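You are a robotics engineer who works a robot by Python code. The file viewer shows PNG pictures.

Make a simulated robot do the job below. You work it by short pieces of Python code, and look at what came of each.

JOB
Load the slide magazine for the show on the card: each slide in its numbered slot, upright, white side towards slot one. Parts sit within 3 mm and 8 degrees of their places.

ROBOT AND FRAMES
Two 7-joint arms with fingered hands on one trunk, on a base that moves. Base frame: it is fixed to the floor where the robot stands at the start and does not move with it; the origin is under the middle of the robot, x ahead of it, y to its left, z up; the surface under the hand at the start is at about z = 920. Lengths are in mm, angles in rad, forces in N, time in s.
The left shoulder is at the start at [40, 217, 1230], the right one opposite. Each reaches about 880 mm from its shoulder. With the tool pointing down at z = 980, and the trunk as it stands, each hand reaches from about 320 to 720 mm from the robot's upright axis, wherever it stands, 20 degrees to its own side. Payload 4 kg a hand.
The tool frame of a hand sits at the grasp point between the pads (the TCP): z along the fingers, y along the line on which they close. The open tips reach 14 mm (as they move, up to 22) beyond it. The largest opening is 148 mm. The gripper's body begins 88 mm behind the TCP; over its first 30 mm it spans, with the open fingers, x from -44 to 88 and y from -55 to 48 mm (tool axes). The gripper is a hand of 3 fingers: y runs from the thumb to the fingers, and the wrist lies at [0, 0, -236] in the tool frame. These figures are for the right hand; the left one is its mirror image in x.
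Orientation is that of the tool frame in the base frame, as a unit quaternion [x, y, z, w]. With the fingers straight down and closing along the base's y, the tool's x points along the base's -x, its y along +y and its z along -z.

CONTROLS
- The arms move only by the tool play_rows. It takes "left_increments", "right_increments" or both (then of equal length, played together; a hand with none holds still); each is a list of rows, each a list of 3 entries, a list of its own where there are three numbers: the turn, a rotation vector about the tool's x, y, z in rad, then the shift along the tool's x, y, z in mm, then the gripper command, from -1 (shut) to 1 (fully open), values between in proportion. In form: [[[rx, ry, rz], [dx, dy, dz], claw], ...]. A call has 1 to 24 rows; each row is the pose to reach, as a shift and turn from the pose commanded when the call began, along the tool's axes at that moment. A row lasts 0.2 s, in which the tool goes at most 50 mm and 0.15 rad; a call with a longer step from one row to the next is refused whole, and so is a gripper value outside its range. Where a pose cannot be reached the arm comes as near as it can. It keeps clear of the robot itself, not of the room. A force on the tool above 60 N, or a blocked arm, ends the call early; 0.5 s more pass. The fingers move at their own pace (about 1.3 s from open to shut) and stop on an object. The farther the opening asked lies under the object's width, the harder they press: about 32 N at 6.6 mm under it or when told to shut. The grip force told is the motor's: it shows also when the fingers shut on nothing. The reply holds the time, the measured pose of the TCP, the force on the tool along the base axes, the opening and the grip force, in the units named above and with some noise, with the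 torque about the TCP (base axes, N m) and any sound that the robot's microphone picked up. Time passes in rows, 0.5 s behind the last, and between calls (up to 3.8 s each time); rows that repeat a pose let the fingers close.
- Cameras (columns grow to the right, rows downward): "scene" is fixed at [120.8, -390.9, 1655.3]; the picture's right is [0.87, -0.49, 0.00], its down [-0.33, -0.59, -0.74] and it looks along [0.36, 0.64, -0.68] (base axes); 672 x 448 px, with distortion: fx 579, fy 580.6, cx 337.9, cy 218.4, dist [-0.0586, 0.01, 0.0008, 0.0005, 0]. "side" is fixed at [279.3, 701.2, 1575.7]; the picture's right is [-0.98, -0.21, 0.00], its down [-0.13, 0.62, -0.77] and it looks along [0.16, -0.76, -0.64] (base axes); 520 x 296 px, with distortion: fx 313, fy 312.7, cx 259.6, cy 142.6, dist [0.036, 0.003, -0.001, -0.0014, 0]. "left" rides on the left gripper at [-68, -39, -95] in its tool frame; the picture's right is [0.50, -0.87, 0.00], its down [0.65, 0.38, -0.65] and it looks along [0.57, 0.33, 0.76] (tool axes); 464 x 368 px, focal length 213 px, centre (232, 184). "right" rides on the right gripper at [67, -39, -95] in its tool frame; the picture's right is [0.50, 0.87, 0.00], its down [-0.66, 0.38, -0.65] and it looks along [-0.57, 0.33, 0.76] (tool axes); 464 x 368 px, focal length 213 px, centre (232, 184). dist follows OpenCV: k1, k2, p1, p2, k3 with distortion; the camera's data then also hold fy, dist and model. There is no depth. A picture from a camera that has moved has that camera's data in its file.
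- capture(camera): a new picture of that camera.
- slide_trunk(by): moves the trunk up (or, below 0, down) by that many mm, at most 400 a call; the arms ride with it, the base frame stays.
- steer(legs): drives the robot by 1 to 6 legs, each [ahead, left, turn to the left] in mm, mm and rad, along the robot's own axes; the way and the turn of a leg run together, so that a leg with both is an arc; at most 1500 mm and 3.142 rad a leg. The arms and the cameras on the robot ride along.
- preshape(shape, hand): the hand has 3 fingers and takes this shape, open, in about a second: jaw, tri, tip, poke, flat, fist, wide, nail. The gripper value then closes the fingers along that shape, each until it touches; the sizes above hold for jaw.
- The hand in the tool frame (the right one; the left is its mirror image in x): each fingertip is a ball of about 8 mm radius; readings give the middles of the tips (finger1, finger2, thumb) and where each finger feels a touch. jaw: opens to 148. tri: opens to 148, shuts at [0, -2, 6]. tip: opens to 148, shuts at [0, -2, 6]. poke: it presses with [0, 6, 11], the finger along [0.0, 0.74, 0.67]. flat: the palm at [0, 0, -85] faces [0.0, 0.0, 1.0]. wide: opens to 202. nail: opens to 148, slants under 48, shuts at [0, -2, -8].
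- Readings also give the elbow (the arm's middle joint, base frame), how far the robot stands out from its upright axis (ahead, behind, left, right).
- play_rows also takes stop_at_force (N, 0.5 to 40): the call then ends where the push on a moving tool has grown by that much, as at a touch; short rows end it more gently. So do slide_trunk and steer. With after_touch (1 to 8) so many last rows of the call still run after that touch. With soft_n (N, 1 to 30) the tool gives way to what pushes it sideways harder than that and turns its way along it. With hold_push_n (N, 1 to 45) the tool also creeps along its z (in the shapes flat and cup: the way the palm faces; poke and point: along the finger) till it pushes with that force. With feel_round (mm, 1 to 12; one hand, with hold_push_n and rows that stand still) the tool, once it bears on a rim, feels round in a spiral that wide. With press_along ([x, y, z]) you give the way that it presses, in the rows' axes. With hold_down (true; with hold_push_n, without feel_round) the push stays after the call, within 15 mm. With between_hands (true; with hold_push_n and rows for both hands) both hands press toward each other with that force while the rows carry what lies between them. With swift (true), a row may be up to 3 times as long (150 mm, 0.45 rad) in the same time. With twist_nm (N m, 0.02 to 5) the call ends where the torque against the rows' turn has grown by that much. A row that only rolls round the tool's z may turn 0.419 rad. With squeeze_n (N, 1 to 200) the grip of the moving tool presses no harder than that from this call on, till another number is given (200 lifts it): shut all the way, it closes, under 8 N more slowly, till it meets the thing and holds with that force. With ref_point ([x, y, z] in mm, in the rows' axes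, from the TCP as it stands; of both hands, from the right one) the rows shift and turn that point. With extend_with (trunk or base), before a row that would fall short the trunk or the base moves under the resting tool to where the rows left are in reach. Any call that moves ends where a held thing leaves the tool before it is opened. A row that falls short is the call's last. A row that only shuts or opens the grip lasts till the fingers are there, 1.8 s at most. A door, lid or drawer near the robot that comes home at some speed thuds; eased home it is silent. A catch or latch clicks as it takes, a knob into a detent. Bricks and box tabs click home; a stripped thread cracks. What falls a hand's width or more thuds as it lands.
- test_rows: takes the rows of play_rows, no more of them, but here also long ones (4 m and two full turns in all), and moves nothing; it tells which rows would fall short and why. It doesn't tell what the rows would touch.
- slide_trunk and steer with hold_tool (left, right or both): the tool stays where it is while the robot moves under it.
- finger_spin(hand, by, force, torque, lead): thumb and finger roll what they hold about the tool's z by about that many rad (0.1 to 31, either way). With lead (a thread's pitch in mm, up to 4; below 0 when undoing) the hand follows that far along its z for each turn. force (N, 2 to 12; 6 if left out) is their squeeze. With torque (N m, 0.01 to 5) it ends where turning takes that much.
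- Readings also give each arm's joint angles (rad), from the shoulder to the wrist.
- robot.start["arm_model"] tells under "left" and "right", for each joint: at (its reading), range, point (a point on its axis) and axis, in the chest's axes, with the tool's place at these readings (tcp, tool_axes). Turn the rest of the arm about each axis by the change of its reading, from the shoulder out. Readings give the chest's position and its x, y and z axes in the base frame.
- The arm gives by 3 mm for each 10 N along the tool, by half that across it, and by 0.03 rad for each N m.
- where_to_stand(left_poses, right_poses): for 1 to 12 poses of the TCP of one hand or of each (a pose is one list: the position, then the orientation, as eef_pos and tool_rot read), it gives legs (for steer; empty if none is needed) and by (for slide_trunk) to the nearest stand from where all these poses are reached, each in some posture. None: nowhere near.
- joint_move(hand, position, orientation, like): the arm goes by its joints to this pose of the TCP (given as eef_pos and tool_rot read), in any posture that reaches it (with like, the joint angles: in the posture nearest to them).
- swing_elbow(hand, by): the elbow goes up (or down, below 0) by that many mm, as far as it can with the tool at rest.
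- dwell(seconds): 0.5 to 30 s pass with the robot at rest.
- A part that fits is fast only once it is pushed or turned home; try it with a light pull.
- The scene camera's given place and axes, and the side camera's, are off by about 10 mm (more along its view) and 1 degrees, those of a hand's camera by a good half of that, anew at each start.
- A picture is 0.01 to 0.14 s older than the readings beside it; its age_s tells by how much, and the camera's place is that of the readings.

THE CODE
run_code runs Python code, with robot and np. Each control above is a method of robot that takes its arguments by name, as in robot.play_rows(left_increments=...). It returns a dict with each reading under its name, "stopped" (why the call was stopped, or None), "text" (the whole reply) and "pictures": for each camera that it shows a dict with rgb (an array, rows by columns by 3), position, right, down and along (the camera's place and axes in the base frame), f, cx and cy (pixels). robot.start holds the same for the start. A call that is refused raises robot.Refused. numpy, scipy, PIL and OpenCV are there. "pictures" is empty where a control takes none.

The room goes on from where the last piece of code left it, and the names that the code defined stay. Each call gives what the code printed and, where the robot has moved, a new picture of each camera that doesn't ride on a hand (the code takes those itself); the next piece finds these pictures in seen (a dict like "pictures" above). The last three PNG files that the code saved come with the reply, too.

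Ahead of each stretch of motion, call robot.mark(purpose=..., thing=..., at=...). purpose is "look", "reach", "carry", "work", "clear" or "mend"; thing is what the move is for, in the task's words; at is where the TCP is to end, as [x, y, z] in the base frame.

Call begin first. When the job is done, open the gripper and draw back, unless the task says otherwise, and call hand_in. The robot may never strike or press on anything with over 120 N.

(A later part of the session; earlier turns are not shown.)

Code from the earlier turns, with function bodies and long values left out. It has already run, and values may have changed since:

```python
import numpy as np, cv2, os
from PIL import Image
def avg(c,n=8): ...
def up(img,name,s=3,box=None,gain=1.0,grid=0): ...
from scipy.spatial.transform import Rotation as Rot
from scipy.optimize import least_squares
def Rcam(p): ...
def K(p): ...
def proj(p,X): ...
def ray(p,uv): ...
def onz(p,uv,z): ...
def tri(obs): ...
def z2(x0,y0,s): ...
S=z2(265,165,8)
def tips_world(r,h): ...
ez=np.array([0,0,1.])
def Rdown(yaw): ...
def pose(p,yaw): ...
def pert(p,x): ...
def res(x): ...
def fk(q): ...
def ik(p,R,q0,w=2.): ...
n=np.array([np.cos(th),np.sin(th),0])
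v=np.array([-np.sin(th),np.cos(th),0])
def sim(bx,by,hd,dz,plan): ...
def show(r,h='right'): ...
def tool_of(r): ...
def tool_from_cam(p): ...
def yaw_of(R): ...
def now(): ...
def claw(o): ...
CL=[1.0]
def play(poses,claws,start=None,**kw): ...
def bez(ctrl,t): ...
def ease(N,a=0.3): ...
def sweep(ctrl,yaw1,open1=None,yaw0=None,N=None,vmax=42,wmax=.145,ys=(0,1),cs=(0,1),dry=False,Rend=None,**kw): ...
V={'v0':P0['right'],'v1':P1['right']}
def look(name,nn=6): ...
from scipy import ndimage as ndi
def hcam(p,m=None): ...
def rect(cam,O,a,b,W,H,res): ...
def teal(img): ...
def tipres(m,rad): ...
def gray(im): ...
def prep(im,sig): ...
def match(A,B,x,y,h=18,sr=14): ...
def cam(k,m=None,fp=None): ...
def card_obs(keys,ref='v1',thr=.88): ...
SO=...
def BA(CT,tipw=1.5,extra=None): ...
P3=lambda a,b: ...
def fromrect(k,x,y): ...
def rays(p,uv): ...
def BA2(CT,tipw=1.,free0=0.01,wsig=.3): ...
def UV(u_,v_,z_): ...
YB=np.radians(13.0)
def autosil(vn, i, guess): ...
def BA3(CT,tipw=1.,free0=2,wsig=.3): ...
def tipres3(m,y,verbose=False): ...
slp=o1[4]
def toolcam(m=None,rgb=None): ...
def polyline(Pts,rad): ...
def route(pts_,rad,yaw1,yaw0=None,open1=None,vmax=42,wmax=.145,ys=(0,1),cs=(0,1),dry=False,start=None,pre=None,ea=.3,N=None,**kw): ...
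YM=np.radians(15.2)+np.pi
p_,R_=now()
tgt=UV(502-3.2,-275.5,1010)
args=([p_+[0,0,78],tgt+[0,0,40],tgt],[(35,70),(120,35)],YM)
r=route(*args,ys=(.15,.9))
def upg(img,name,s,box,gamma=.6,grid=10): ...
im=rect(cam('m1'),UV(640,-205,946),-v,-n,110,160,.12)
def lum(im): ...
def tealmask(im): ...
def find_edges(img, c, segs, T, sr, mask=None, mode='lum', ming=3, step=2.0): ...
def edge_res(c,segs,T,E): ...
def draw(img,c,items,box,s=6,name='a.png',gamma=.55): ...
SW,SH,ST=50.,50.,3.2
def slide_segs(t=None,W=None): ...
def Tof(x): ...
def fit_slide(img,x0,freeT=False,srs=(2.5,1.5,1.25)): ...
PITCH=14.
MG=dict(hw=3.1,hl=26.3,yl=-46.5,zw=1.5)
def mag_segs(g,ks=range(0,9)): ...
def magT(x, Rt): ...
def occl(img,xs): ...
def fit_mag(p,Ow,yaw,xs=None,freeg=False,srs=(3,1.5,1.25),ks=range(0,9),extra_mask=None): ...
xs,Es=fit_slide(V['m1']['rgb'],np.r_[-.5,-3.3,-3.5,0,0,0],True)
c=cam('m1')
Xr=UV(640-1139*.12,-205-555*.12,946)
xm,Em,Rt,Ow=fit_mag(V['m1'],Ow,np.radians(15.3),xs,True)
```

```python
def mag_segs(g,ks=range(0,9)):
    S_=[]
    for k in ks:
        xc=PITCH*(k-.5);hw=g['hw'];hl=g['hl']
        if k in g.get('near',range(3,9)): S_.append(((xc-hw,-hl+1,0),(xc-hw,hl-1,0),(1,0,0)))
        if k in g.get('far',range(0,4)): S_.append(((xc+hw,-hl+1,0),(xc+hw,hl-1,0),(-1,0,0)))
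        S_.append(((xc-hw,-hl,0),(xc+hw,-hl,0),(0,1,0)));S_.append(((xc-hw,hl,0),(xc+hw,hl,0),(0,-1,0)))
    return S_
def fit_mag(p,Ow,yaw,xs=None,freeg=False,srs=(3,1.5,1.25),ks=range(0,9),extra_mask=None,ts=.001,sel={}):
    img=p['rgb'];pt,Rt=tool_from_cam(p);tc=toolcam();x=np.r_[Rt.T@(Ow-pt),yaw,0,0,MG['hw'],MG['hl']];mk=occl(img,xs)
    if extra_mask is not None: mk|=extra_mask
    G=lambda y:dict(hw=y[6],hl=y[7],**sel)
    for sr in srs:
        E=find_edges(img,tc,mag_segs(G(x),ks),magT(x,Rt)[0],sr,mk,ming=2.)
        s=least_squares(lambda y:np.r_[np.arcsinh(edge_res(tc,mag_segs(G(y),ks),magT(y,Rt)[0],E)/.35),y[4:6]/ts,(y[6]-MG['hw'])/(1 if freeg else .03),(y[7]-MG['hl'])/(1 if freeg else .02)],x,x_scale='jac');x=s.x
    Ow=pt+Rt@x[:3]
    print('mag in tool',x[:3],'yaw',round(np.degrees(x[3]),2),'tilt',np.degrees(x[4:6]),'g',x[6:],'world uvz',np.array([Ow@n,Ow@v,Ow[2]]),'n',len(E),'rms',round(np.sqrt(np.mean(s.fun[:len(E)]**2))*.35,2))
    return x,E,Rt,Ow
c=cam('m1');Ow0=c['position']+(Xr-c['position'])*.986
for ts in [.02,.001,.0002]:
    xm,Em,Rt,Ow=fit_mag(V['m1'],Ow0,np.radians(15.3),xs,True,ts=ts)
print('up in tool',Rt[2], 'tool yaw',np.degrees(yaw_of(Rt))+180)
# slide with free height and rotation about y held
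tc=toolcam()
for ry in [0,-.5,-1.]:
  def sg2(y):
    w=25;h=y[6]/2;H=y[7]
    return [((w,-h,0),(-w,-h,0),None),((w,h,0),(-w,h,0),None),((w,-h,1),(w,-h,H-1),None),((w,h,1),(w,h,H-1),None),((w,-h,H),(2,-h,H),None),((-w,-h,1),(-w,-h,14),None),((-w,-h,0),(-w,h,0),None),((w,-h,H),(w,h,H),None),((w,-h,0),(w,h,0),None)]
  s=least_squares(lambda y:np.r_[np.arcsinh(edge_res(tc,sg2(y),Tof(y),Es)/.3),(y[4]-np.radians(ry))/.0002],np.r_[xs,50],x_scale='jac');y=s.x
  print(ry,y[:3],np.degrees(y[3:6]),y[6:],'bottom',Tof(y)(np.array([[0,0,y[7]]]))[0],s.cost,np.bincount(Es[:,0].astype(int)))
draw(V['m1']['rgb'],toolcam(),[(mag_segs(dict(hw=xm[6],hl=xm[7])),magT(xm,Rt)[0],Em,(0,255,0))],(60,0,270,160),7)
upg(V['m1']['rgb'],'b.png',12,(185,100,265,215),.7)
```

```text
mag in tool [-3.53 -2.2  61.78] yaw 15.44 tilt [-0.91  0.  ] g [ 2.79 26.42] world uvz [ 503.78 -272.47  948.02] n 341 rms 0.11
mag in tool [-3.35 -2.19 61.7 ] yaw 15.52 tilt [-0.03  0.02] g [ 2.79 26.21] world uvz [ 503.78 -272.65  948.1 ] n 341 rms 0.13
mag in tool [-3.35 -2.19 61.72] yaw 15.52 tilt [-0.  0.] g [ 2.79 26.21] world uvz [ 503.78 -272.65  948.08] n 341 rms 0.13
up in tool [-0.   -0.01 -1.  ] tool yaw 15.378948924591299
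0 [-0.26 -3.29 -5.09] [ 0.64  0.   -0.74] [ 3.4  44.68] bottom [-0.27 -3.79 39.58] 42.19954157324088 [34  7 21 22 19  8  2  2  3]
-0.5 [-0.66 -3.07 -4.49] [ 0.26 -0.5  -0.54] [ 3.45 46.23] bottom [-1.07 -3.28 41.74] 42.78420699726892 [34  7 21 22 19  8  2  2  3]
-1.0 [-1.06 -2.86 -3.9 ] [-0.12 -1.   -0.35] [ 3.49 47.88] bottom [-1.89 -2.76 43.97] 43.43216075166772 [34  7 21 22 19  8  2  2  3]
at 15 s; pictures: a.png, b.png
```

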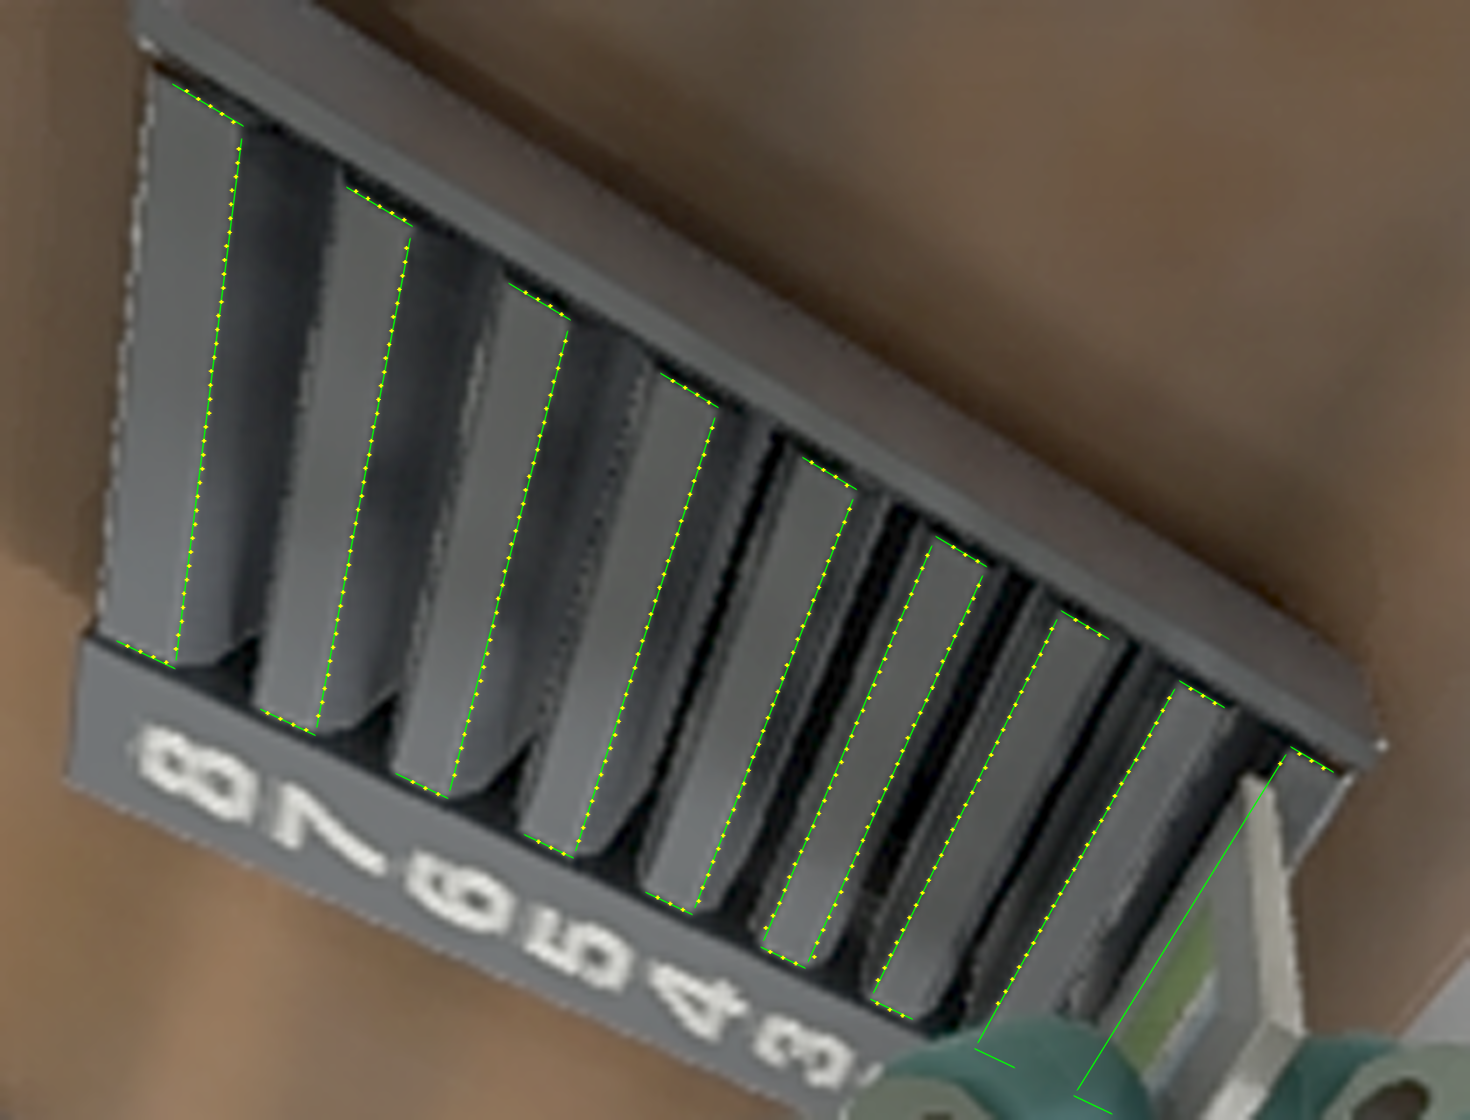

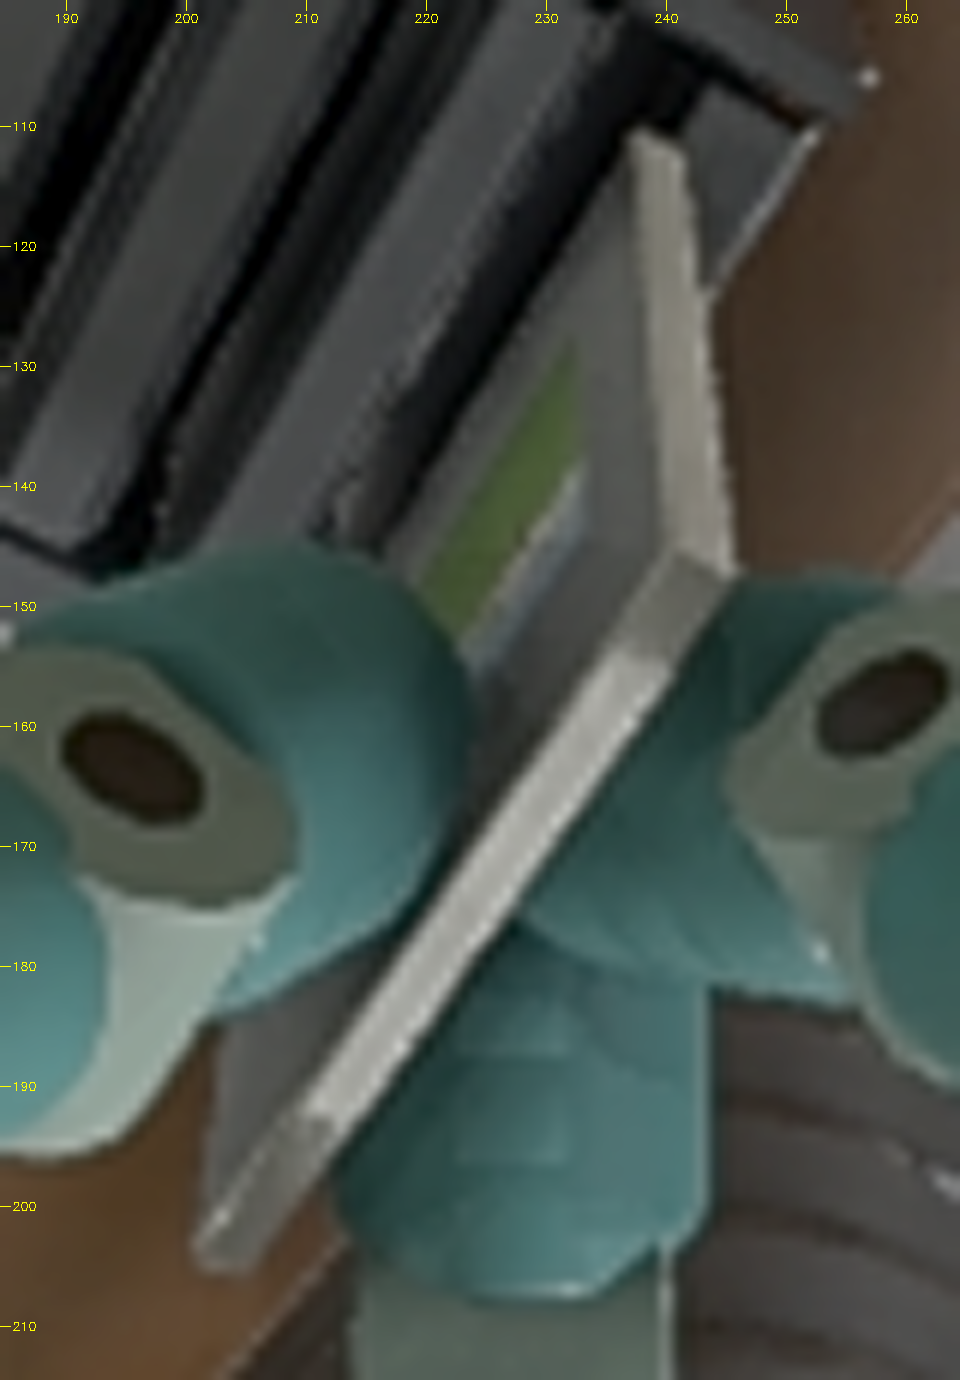

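```python
MG['hw']=2.79;MG['hl']=26.2
def tealmask(im,dil=3):
    f=cv2.GaussianBlur(im.astype(np.float32),(0,0),.8);m_=(((f[...,1]+f[...,2])/2-f[...,0])>0.16*(f.mean(2)+25)).astype(np.uint8)
    return cv2.dilate(m_,np.ones((dil,dil)))>0
# height from the scene picture
c=cam('s0')
for k,bot in [('Farm',S(966,1040)),('Harbour',S(724,848)),('Dahlia',S(986,672)),('Orchard',S(757,497)),('Bay',S(497,665))]:
    top=onz(c,SO[k]['r'][-1][1] if SO[k]['r'][-1][0]=='s0' else [b for a,b in SO[k]['r'] if a=='s0'][0],975.5)
    Hs=np.arange(35,60,.1);e=np.linalg.norm(proj(c,top-Hs[:,None]*ez)-bot,axis=1);print(k,Hs[e.argmin()].round(1),e.min().round(2))
tc=toolcam()
for nm_,x_,H in [('H50',xs,50),('H44.7',np.r_[-.26,-3.29,-5.09,np.radians([.64,0,-.74])],44.7)]:
    print(nm_,proj(tc,Tof(x_)(np.array([[18,-1.7,H/2+12],[18,-1.7,H/2-12]]))))
im=rect(cam('v3'),np.r_[slp['Harbour'][:2],980]+1.6*n-30*v,v,-ez,60,60,.08);Image.fromarray((255*(im/255.)**.6).astype(np.uint8)).save('c.png')
def segs_nb(t=None,W=None): return [s_ for i,s_ in enumerate(_ss(t,W)) if i!=4]
x4,E4=fit_slide(V['v4']['rgb'],np.r_[-.5,-4.8,-3.5,0,0,0],True)
draw(V['v4']['rgb'],tc,[(slide_segs(x4[6]),Tof(x4),E4,(255,0,0))],(185,95,265,215),11,'b.png')
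xs2,Es2=fit_slide(V['m1']['rgb'],xs,True)
draw(V['m1']['rgb'],tc,[(slide_segs(xs2[6]),Tof(xs2),Es2,(255,0,0))],(185,95,265,215),11,'a.png')
```

```text
Farm 49.8 0.04
Harbour 50.7 0.21
Dahlia 50.1 0.17
Orchard 49.5 0.42
Bay 50.8 0.37
H50 [[232.71 126.39]
 [233.3  143.67]]
H44.7 [[232.37 126.01]
 [233.17 145.24]]
slide top [-2.7  -3.7   0.06] rot deg [-1.04 -0.91  0.79] t 3.52 bottom [-3.5  -2.8  50.05] n 161 rms 0.22 +- [0.22 0.14 0.4 ] [0.08 0.24 0.11]
slide top [-1.47 -2.64 -3.38] rot deg [-0.51 -1.39 -0.17] t 3.48 bottom [-2.69 -2.19 46.6 ] n 126 rms 0.34 +- [0.28 0.18 0.47] [0.1  0.22 0.14]
at 15 s; pictures: c.png, b.png, a.png
```

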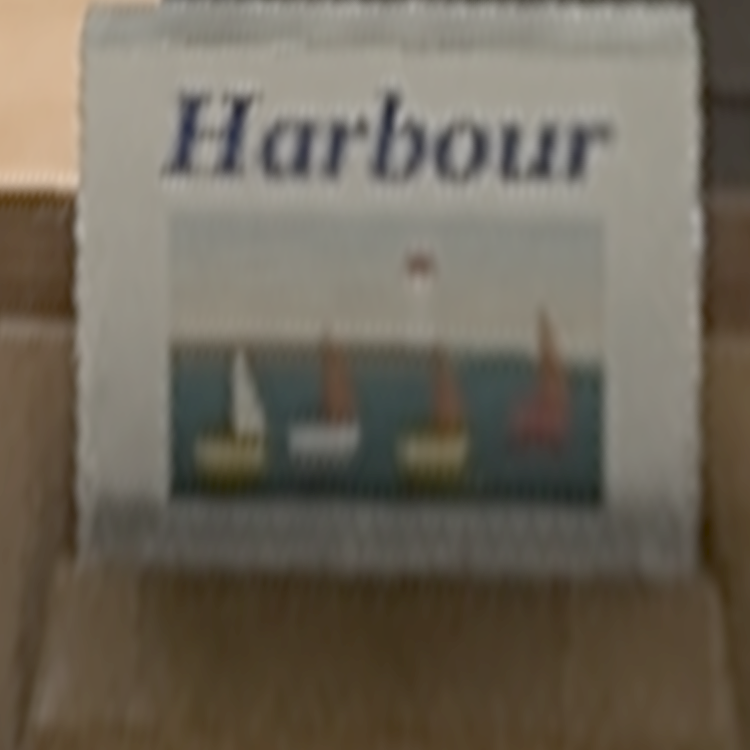

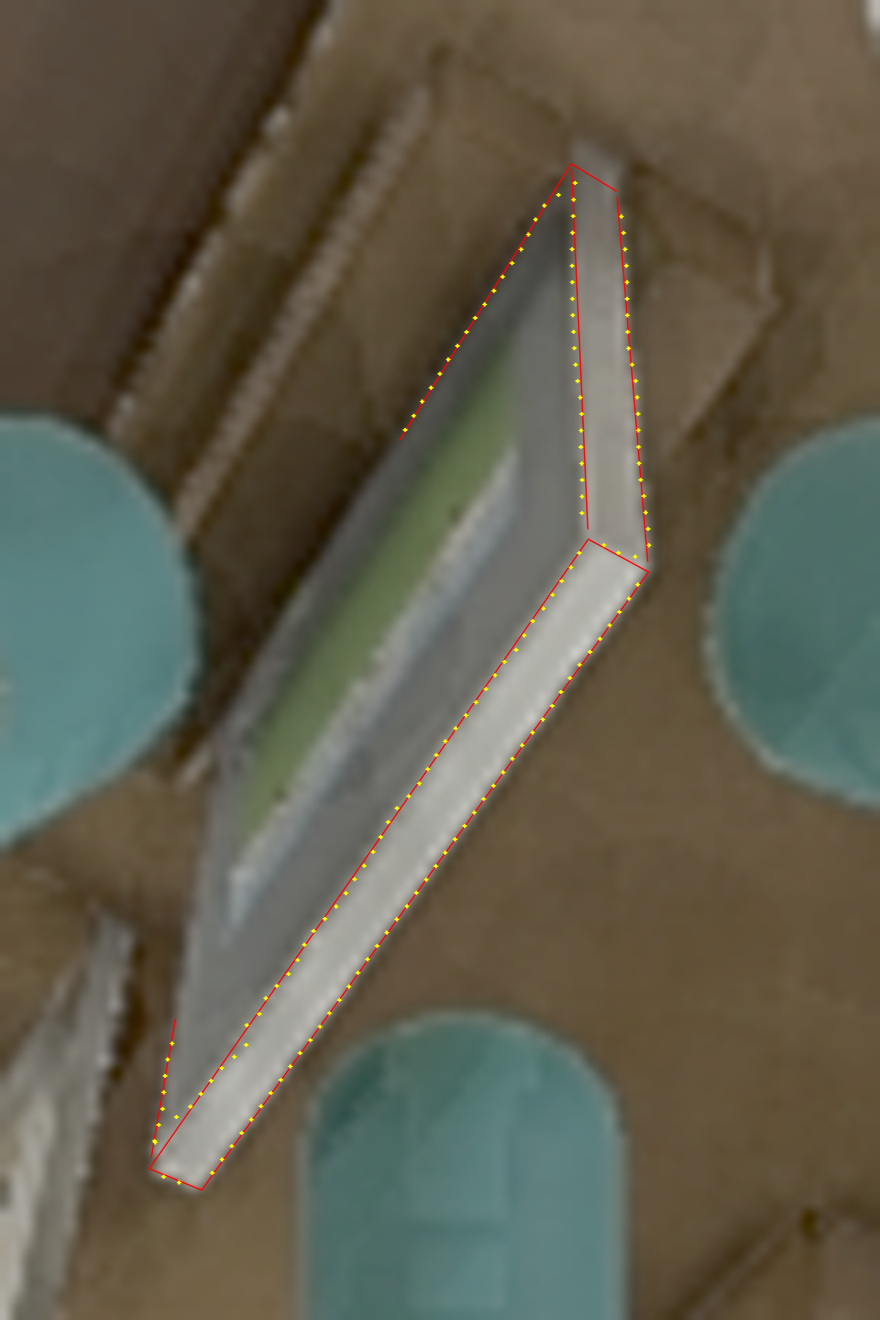

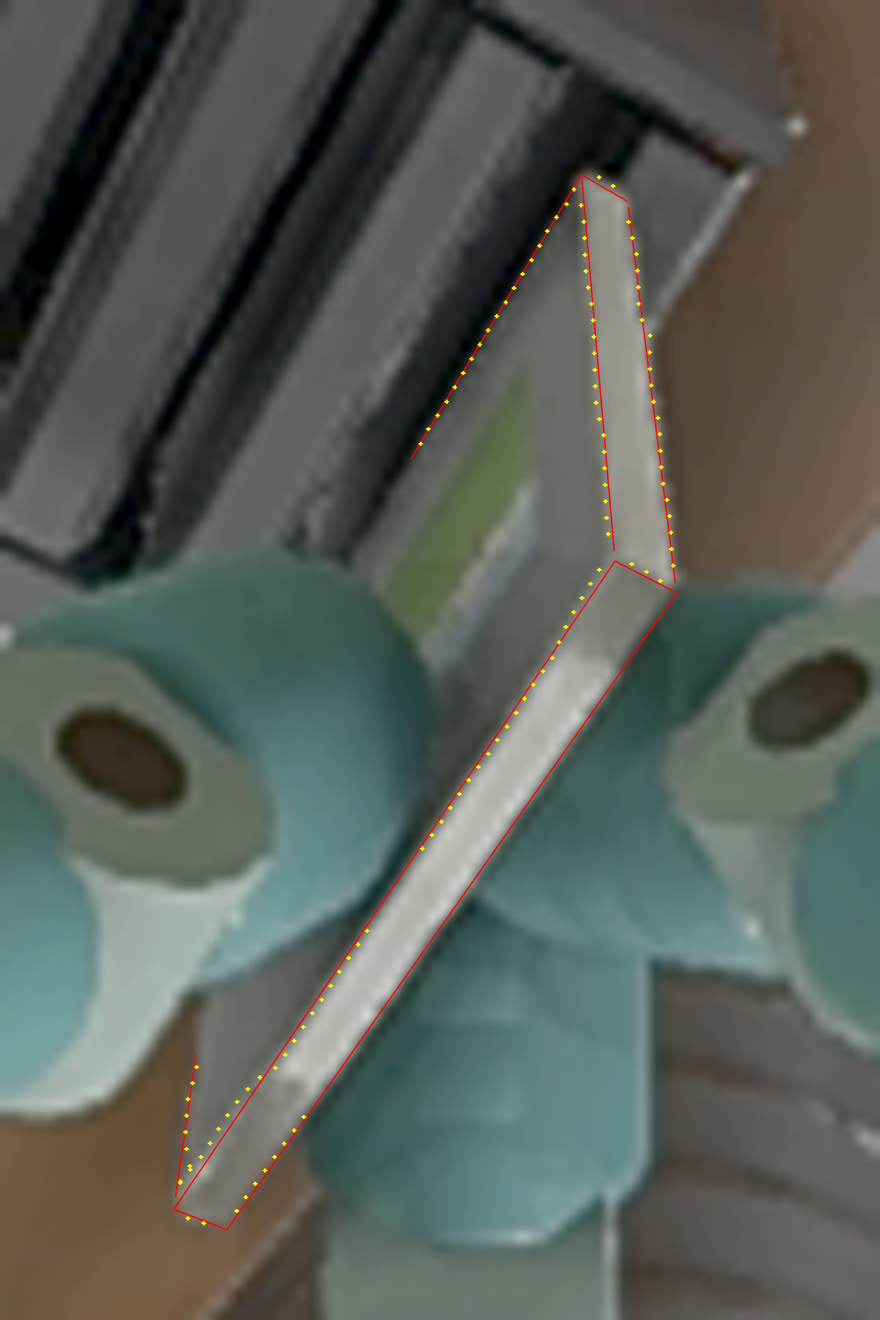

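```python
xs=xs2;ST=3.4
p_,R_=tool_from_cam(V['m1'])
Rn=Rdown(np.radians(15.5)+np.pi);Rn=R_@Rot.from_rotvec(.5*Rot.from_matrix(R_.T@Rn).as_rotvec()).as_matrix()
def place_pose(Ow,yawm,k,zb,xs,Rn):
    nm_=np.array([np.cos(yawm),np.sin(yawm),0]);b=Tof(xs)(np.array([[0,0,SH-4]]))[0]
    return Ow+nm_*PITCH*(k-1)+ez*(zb+4)-Rn@b
def line_to(p1,R1,fr,start,cl=None,**kw):
    p0,R0=start;w=Rot.from_matrix(R0.T@R1).as_rotvec();d=p1-p0;poses=[]
    for fh,fz in fr: poses.append((p0+np.r_[d[:2]*fh,d[2]*fz],R0@Rot.from_rotvec(w*fh).as_matrix()))
    return play(poses,cl or [CL[0]]*len(poses),start=start,**kw)
OW=Ow.copy();YAWM=xm[3]
p1=place_pose(OW,YAWM,1,-6,xs,Rn);print(p1-p_)
r=line_to(p1,Rn,[(.6,.2),(1,.42),(1,.64),(1,.84),(1,1)],(p_,R_),stop_at_force=3)
look('m2',10)
xs2,Es=fit_slide(V['m2']['rgb'],xs);xm2,Em,Rt,Ow2=fit_mag(V['m2'],OW,YAWM,xs2)
draw(V['m2']['rgb'],toolcam(),[(slide_segs(),Tof(xs2),None,(255,0,0)),(mag_segs(MG),magT(xm2,Rt)[0],Em,(0,255,0))],(120,40,280,215),8)
```

```text
[  0.09   0.95 -21.1 ]
stopped None | t 17.5 | pos [550.1, -150.7, 986.6] rot [0.796, -0.606, -0.003, 0.001] F [-0.5, -0.1, 0.7] M [-0.02, 0.04, -0.02] open 4.5 grip 9.6
  tips [[5.7, 4.1, 5.0], [-6.0, 4.1, 4.8], [-0.4, -10.4, 4.6]] q [1.843, 1.182, -1.953, 1.728, -2.011, 1.716, -0.131] elbow [310.9, -295.1, 1261.8]
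m2 tool [ 549.82 -151.9   987.75] yaw -164.69 z-axis [  -3.84    0.72 -999.99]
slide top [-0.88 -3.1  -4.54] rot deg [-0.53 -0.18 -0.49] t 3.39 bottom [-1.04 -2.64 45.46] n 123 rms 0.32 +- [0.24 0.15 0.44] [0.1  0.22 0.13]
mag in tool [-1.07 -2.1  39.33] yaw 15.42 tilt [-0.05  0.04] g [ 2.79 26.2 ] world uvz [ 502.05 -273.1   948.42] n 365 rms 0.13
at 18 s; pictures: scene, side, a.png
```

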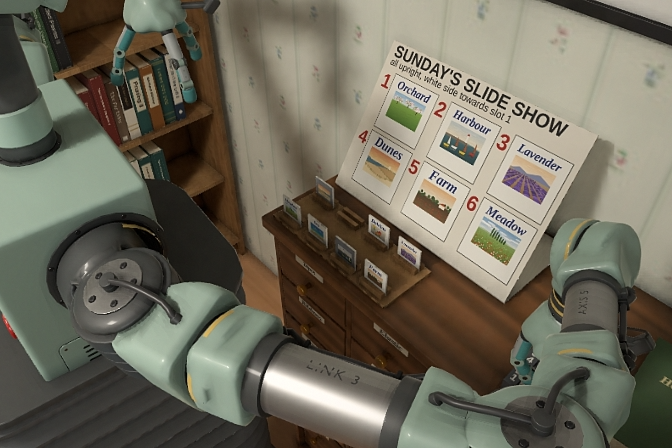

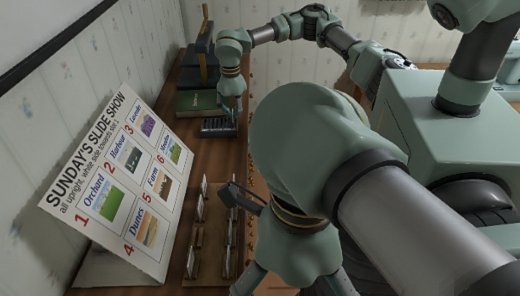

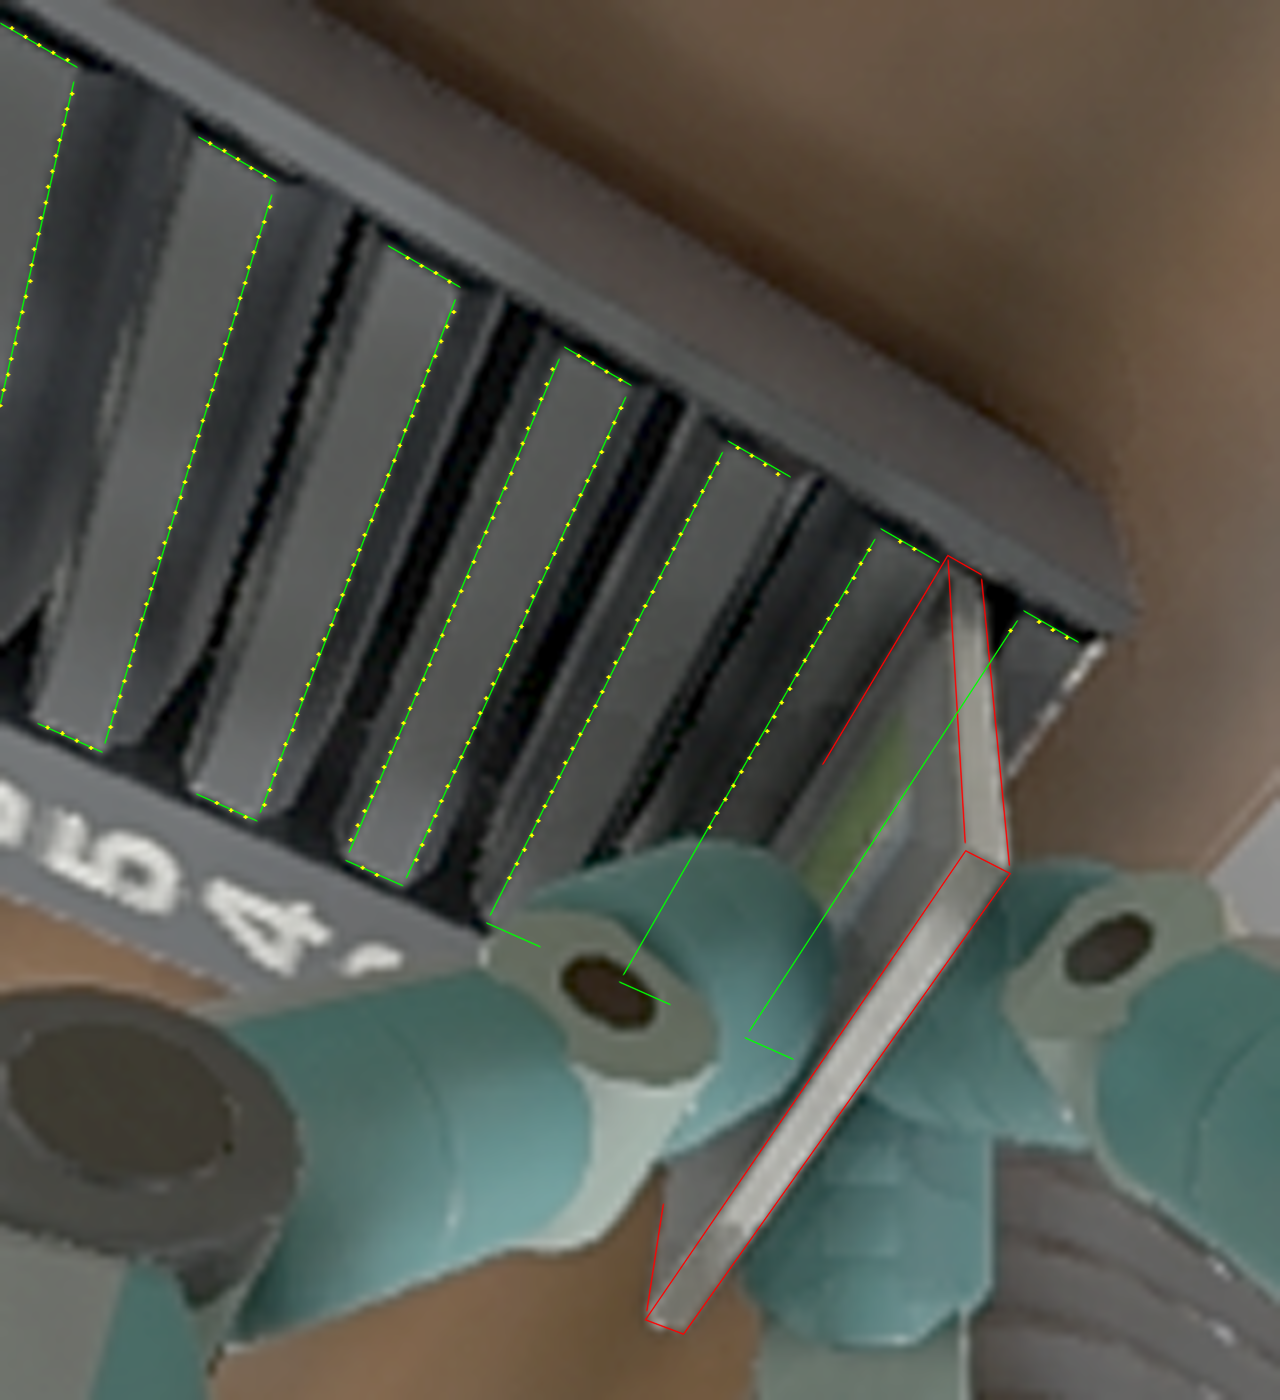

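```python
for k in ['m1','m2']: fit_mag(V[k],OW,YAWM,xs,ts=.03)
p_,R_=tool_from_cam(V['m2'])
dz=[4,8,11,13,14.2,15.4,16.6,17.8,19,20.2]
r=play([(p_-d*ez,R_) for d in dz],[-1]*len(dz),start=(p_,R_),stop_at_force=2.5)
look('m3',10)
xs3,Es=fit_slide(V['m3']['rgb'],xs);xm3,Em,Rt,Ow3=fit_mag(V['m3'],Ow2,YAWM,xs3)
draw(V['m3']['rgb'],toolcam(),[(slide_segs(),Tof(xs3),None,(255,0,0)),(mag_segs(MG),magT(xm3,Rt)[0],Em,(0,255,0))],(120,40,280,215),8)
```

```text
mag in tool [-3.31 -2.19 61.49] yaw 15.52 tilt [-0.3   0.13] g [ 2.8  26.21] world uvz [ 503.79 -272.69  948.31] n 339 rms 0.12
mag in tool [-1.02 -2.1  39.03] yaw 15.43 tilt [-0.32  0.21] g [ 2.8  26.21] world uvz [ 502.05 -273.16  948.72] n 366 rms 0.12
stopped stopped in row 10 (right hand): the force on the tool changed by as much as was asked; the commanded pose now lies on the row's line, as far along as the tool got | t 20.1 | pos [549.1, -150.6, 970.7] rot [0.796, -0.606, -0.003, 0.001] F [0.5, 1.5, 0.9] M [0.0, -0.02, 0.0] open 4.6 grip 9.9
  tips [[5.4, 4.5, 5.0], [-6.0, 4.1, 4.8], [-0.4, -10.4, 4.6]] q [1.799, 1.182, -1.95, 1.728, -2.012, 1.67, -0.108] elbow [312.7, -295.2, 1257.7]
m3 tool [ 548.92 -152.74  969.85] yaw -164.59 z-axis [  -4.99    1.31 -999.99]
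slide top [-2.8  -2.12 -2.09] rot deg [-1.65 -0.83  0.27] t 3.42 bottom [-3.53 -0.69 47.88] n 111 rms 0.37 +- [0.23 0.15 0.4 ] [0.13 0.26 0.15]
mag in tool [-1.26 -2.48 21.81] yaw 15.51 tilt [-0.07  0.06] g [ 2.78 26.2 ] world uvz [ 501.39 -273.52  948.03] n 361 rms 0.19
at 20 s; pictures: scene, side, a.png
```

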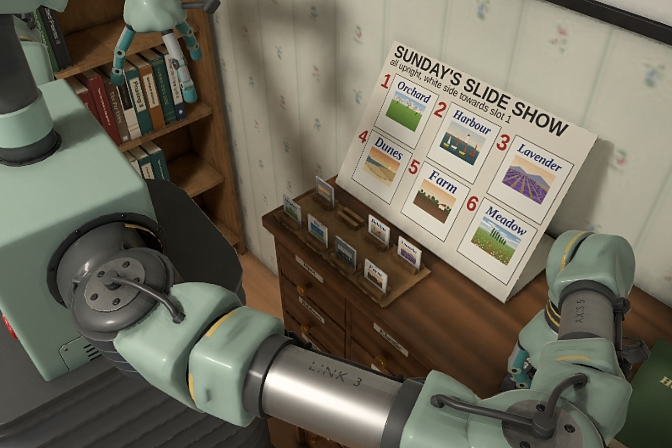

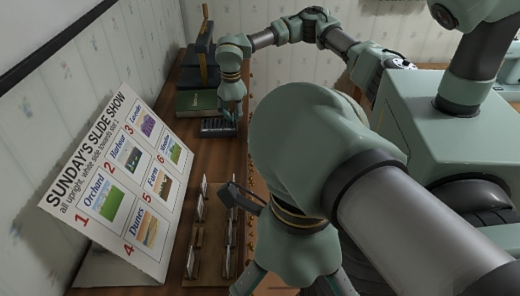

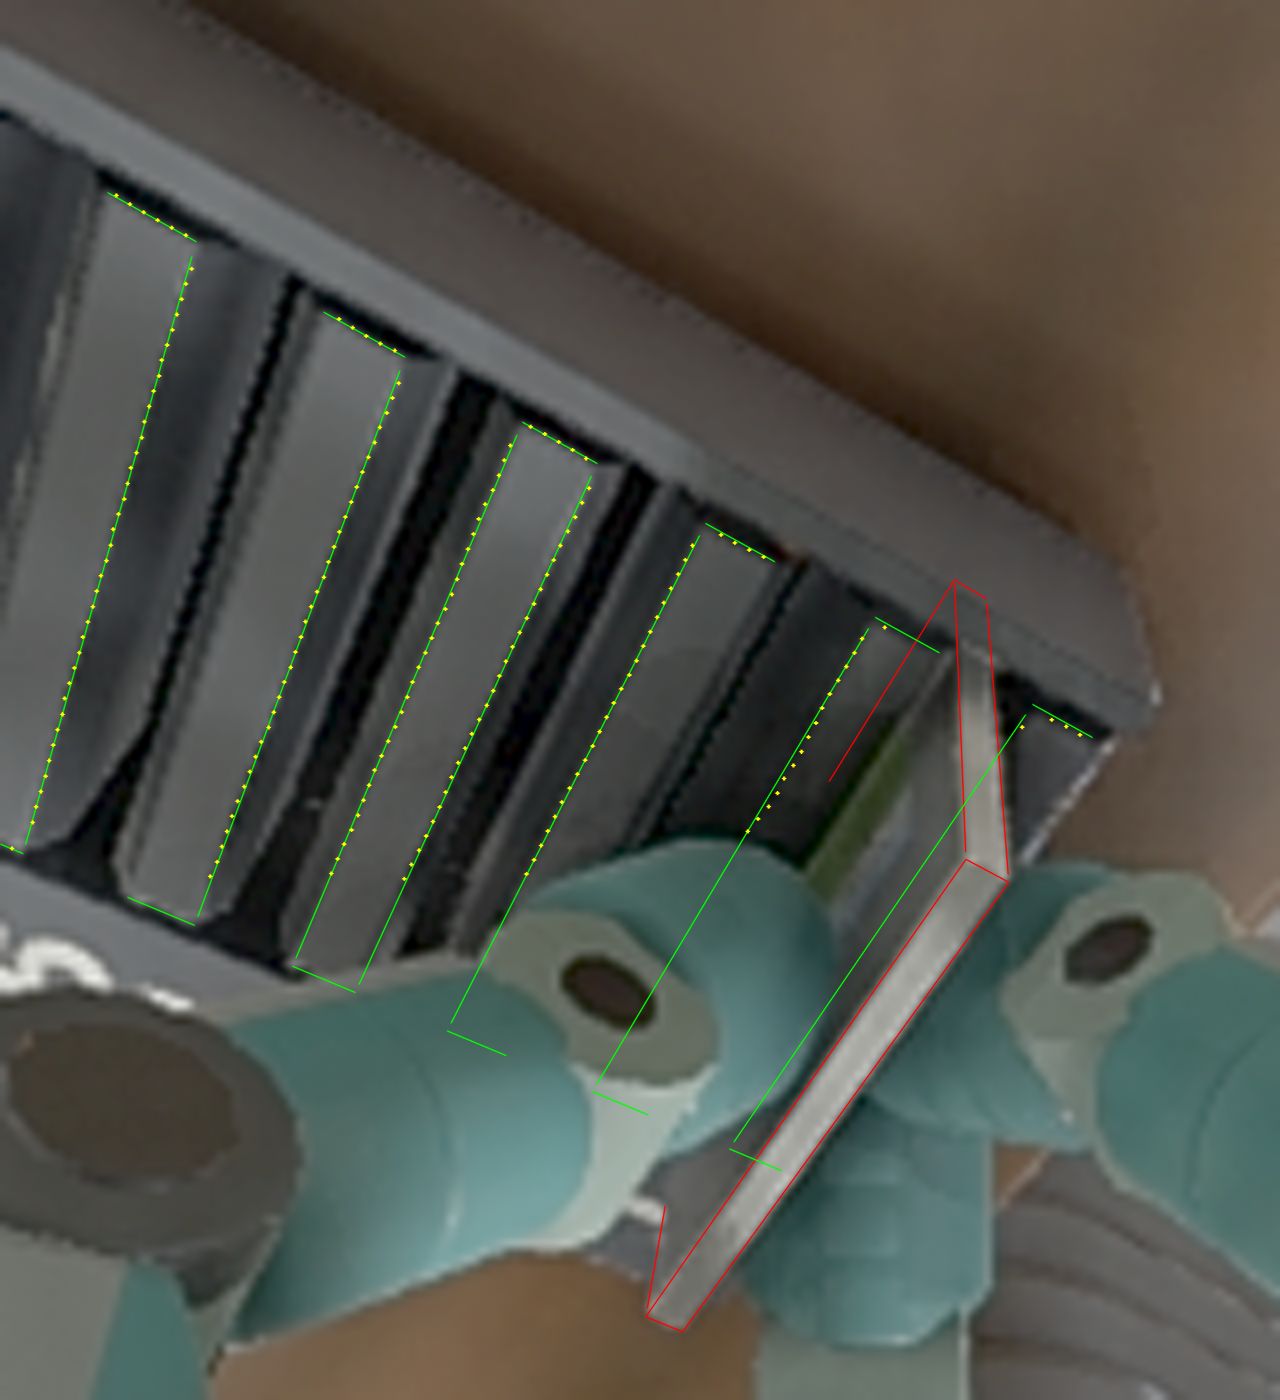

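```python
def route(pts_,rad,yaw1,yaw0=None,open1=None,vmax=42,wmax=.145,ys=(0,1),cs=(0,1),dry=False,start=None,pre=None,ea=.3,N=None,tg=.6,**kw):
    p0,R0=start if start is not None else now();y0=yaw_of(R0);ref=yaw1 if yaw0 is None else yaw0;y0=ref+(y0-ref+np.pi)%(2*np.pi)-np.pi
    B=polyline([p0]+list(pts_),rad);sl=np.r_[0,np.cumsum(np.linalg.norm(np.diff(B,axis=0),axis=1))]
    c0=CL[0] if not pre else pre[-1];c1=c0 if open1 is None else claw(open1)
    Et=Rot.from_matrix(R0@Rdown(y0).T).as_rotvec()
    npre=len(pre) if pre else 0
    for NN in ([N] if N else range(2,25-npre)):
        s=ease(NN,ea);ps=np.array([[np.interp(a*sl[-1],sl,B[:,k]) for k in range(3)] for a in s])
        tt=(np.arange(NN)+1)/NN;f=np.clip((tt-ys[0])/(ys[1]-ys[0]),0,1);f=.7*f+.3*(3*f**2-2*f**3);yw=y0+(yaw1-y0)*f
        if np.linalg.norm(np.diff(np.r_[[p0],ps],axis=0),axis=1).max()<=vmax and np.abs(np.diff(np.r_[y0,yw])).max()<=wmax: break
    cl=list(c0+(c1-c0)*np.clip((s-cs[0])/(cs[1]-cs[0]),0,1))
    ft=np.clip(tt/max(ys[0],1.01/NN),0,1);ft[int(np.argmax(f>0))-1 if f[0]==0 else 0:]=1
    poses=[(p,Rot.from_rotvec(Et*(1-tg*a)).as_matrix()@Rdown(y)) for p,y,a in zip(ps,yw,ft)]
    if pre: poses=[(p0,R0)]*npre+poses;cl=list(pre)+cl
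    if dry:
        print(NN,np.c_[ps@n,ps@v,ps[:,2],np.degrees(yw),cl[npre:]])
        rows=[[Rot.from_matrix(R0.T@R).as_rotvec().tolist(),(R0.T@(p-p0)).tolist(),float(c)] for (p,R),c in zip(poses,cl)]
        print(robot.test_rows(right_increments=rows)['text']);return
    return play(poses,cl,start=(p0,R0),**kw)
p_,R_=now();tgt=UV(492.6,103,1005)
args=([p_+[0,0,62],tgt+[0,0,28],tgt],[(32,70),(90,26)],YB+2*np.pi)
kw=dict(yaw0=YM,open1=40,ys=(.13,.97),cs=(.2,.7),pre=[claw(20)],wmax=.2,ea=.2)
route(*args,dry=True,**kw)
```

```text
22 [[ 499.06 -274.92  975.31  195.41   -0.73]
 [ 499.06 -274.92  986.1   195.41   -0.73]
 [ 499.05 -274.81 1002.19  196.36   -0.73]
 [ 498.87 -264.23 1019.98  203.66   -0.73]
 [ 498.5  -242.67 1028.63  211.79   -0.73]
 [ 498.11 -219.5  1031.62  220.63   -0.71]
 [ 497.71 -196.12 1032.09  230.09   -0.68]
 [ 497.31 -172.73 1032.16  240.06   -0.65]
 [ 496.91 -149.34 1032.23  250.45   -0.63]
 [ 496.51 -125.95 1032.3   261.16   -0.6 ]
 [ 496.11 -102.56 1032.37  272.07   -0.57]
 [ 495.71  -79.17 1032.45  283.1    -0.54]
 [ 495.31  -55.78 1032.52  294.14   -0.51]
 [ 494.91  -32.39 1032.59  305.09   -0.48]
 [ 494.51   -9.   1032.66  315.84   -0.46]
 [ 494.11   14.39 1032.72  326.3    -0.46]
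 [ 493.71   37.77 1032.21  336.37   -0.46]
 [ 493.32   61.06 1030.24  345.94   -0.46]
 [ 492.96   82.02 1025.96  354.91   -0.46]
 [ 492.71   96.46 1019.07  363.19   -0.46]
 [ 492.61  102.54 1010.43  370.66   -0.46]
 [ 492.6   103.   1005.    373.     -0.46]]
every row is in reach
right fingertips at the last pose, as now bent (base frame): [[459.0, 221.0, 1000.0], [462.0, 211.0, 1000.0], [447.0, 213.0, 1000.0]]
at 20 s; pictures: scene, side
```

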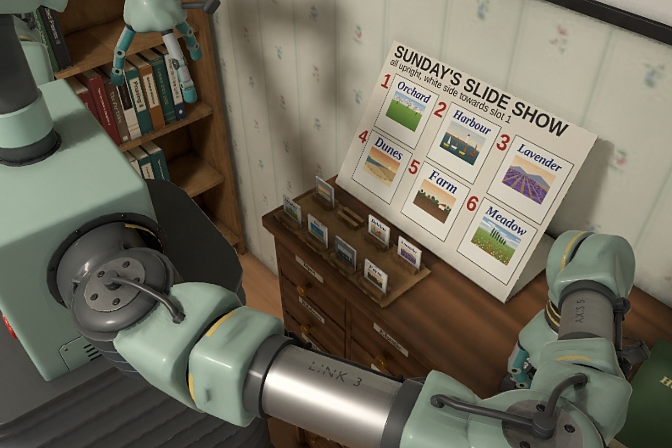

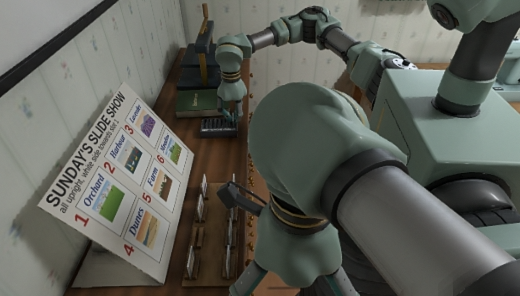

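```python
def release(k,name,lift=28,o=20):
    p_,R_=now();robot.mark(purpose='clear',thing='slide %s in slot %d'%(name,k),at=(p_+lift*ez).tolist())
    return play([(p_,R_),(p_+.3*lift*ez,R_),(p_+.7*lift*ez,R_),(p_+lift*ez,R_)],[claw(o)]*4,start=(p_,R_))
r=release(1,'Orchard')
look('r1',8)
assert r['stopped'] is None and r['right_opening']>15
def safe_route(*a,**kw):
    try: return route(*a,**kw)
    except robot.Refused as e:
        print('refused',e);raise
p_,R_=now();tgt=UV(492.6,103,1005)
robot.mark(purpose='reach',thing='slide Harbour',at=UV(492.6,103,975.5).tolist())
r=safe_route([p_+[0,0,32],tgt+[0,0,26],tgt],[(30,70),(90,24)],YB+2*np.pi,yaw0=YM,open1=40,ys=(.06,.97),cs=(.2,.7),wmax=.2,ea=.2)
look('g2',8)
upg(V['r1']['rgb'],'a.png',7,(120,40,300,215),.6)
upg(V['g2']['rgb'],'b.png',7,(135,55,325,250),.7)
```

```text
stopped None | t 22.4 | pos [549.3, -150.7, 998.8] rot [0.796, -0.606, -0.003, 0.001] F [-0.2, 0.8, 0.1] M [0.0, -0.04, -0.01] open 20.8 grip 0.1
  tips [[16.2, 9.2, 5.4], [-15.2, 8.2, 5.1], [0.0, -17.5, 6.6]] q [1.862, 1.185, -1.943, 1.731, -2.018, 1.752, -0.148] elbow [310.6, -294.8, 1265.7]
r1 tool [ 549.27 -151.79  998.59] yaw -164.6 z-axis [  -4.52    0.62 -999.99]
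refused row 4 steps farther than a row can; nothing moved
Traceback (most recent call last):
  File "code30", line 14, in <module>
    r=safe_route([p_+[0,0,32],tgt+[0,0,26],tgt],[(30,70),(90,24)],YB+2*np.pi,yaw0=YM,open1=40,ys=(.06,.97),cs=(.2,.7),wmax=.2,ea=.2)
  File "code30", line 9, in safe_route
    try: return route(*a,**kw)
                ~~~~~^^^^^^^^^
  File "code29", line 20, in route
    return play(poses,cl,start=(p0,R0),**kw)
  File "code9", line 17, in play
    r=robot.play_rows(right_increments=rows,**kw);CL[0]=claws[-1];READ.append(r);show(r)
Refused: row 4 steps farther than a row can; nothing moved
at 22 s; pictures: scene, side
```

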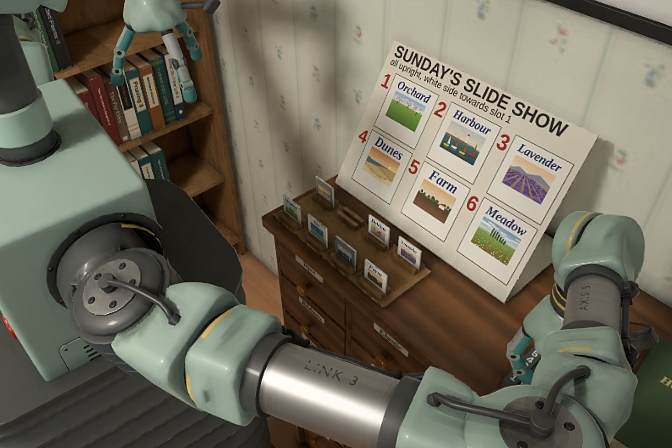

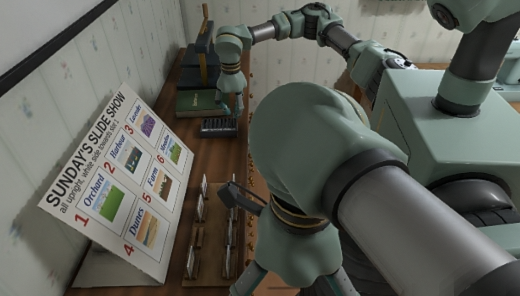

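```python
def route(pts_,rad,yaw1,yaw0=None,open1=None,vmax=42,wmax=.146,hold=(0,0),cs=(0,1),dry=False,start=None,ea=.3,N=None,tg=.6,**kw):
    p0,R0=start if start is not None else now();y0=yaw_of(R0);ref=yaw1 if yaw0 is None else yaw0;y0=ref+(y0-ref+np.pi)%(2*np.pi)-np.pi
    B=polyline([p0]+list(pts_),rad);sl=np.r_[0,np.cumsum(np.linalg.norm(np.diff(B,axis=0),axis=1))]
    c0=CL[0];c1=c0 if open1 is None else claw(open1);Et=Rot.from_matrix(R0@Rdown(y0).T).as_rotvec()
    for NN in ([N] if N else range(3+sum(hold),25)):
        s=ease(NN,ea);ps=np.array([[np.interp(a*sl[-1],sl,B[:,k]) for k in range(3)] for a in s])
        w=np.ones(NN-sum(hold));w[0]=w[-1]=.65;w=np.r_[np.zeros(hold[0]),w,np.zeros(hold[1])];f=np.cumsum(w)/w.sum();yw=y0+(yaw1-y0)*f
        if np.linalg.norm(np.diff(np.r_[[p0],ps],axis=0),axis=1).max()<=vmax and np.abs(np.diff(np.r_[y0,yw])).max()<=wmax: break
    cl=list(c0+(c1-c0)*np.clip((s-cs[0])/(cs[1]-cs[0]),0,1))
    poses=[(p,Rot.from_rotvec(Et*(1-tg*a)).as_matrix()@Rdown(y)) for p,y,a in zip(ps,yw,f)]
    if dry:
        print(NN,np.c_[ps@n,ps@v,ps[:,2],np.degrees(yw),cl])
        rows=[[Rot.from_matrix(R0.T@R).as_rotvec().tolist(),(R0.T@(p-p0)).tolist(),float(c)] for (p,R),c in zip(poses,cl)]
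        print(robot.test_rows(right_increments=rows)['text']);return
    return play(poses,cl,start=(p0,R0),**kw)
p_,R_=now();tgt=UV(492.6,103,1005)
robot.mark(purpose='reach',thing='slide Harbour',at=UV(492.6,103,975.5).tolist())
r=route([p_+[0,0,30],tgt+[0,0,24],tgt],[(30,70),(90,24)],YB+2*np.pi,yaw0=YM,open1=40,cs=(.2,.7),ea=.2,hold=(0,1))
look('g2',8)
upg(V['r1']['rgb'],'a.png',7,(120,40,300,215),.6)
upg(V['g2']['rgb'],'b.png',7,(135,55,325,250),.7)
```

```text
stopped None | t 28.1 | pos [456.8, 216.5, 1004.1] rot [0.624, 0.781, 0.002, 0.001] F [0.0, 0.5, -0.4] M [0.01, 0.03, -0.01] open 39.4 grip 0.1
  tips [[24.4, 13.8, 6.0], [-24.2, 13.9, 5.3], [0.0, -27.2, 6.5]] q [1.855, 0.377, -1.897, 2.004, -1.859, 1.503, -2.1] elbow [455.4, -53.1, 1321.2]
g2 tool [ 457.27  214.8  1004.12] yaw 12.82 z-axis [   5.1     0.86 -999.99]
at 28 s; pictures: scene, side, a.png, b.png
```

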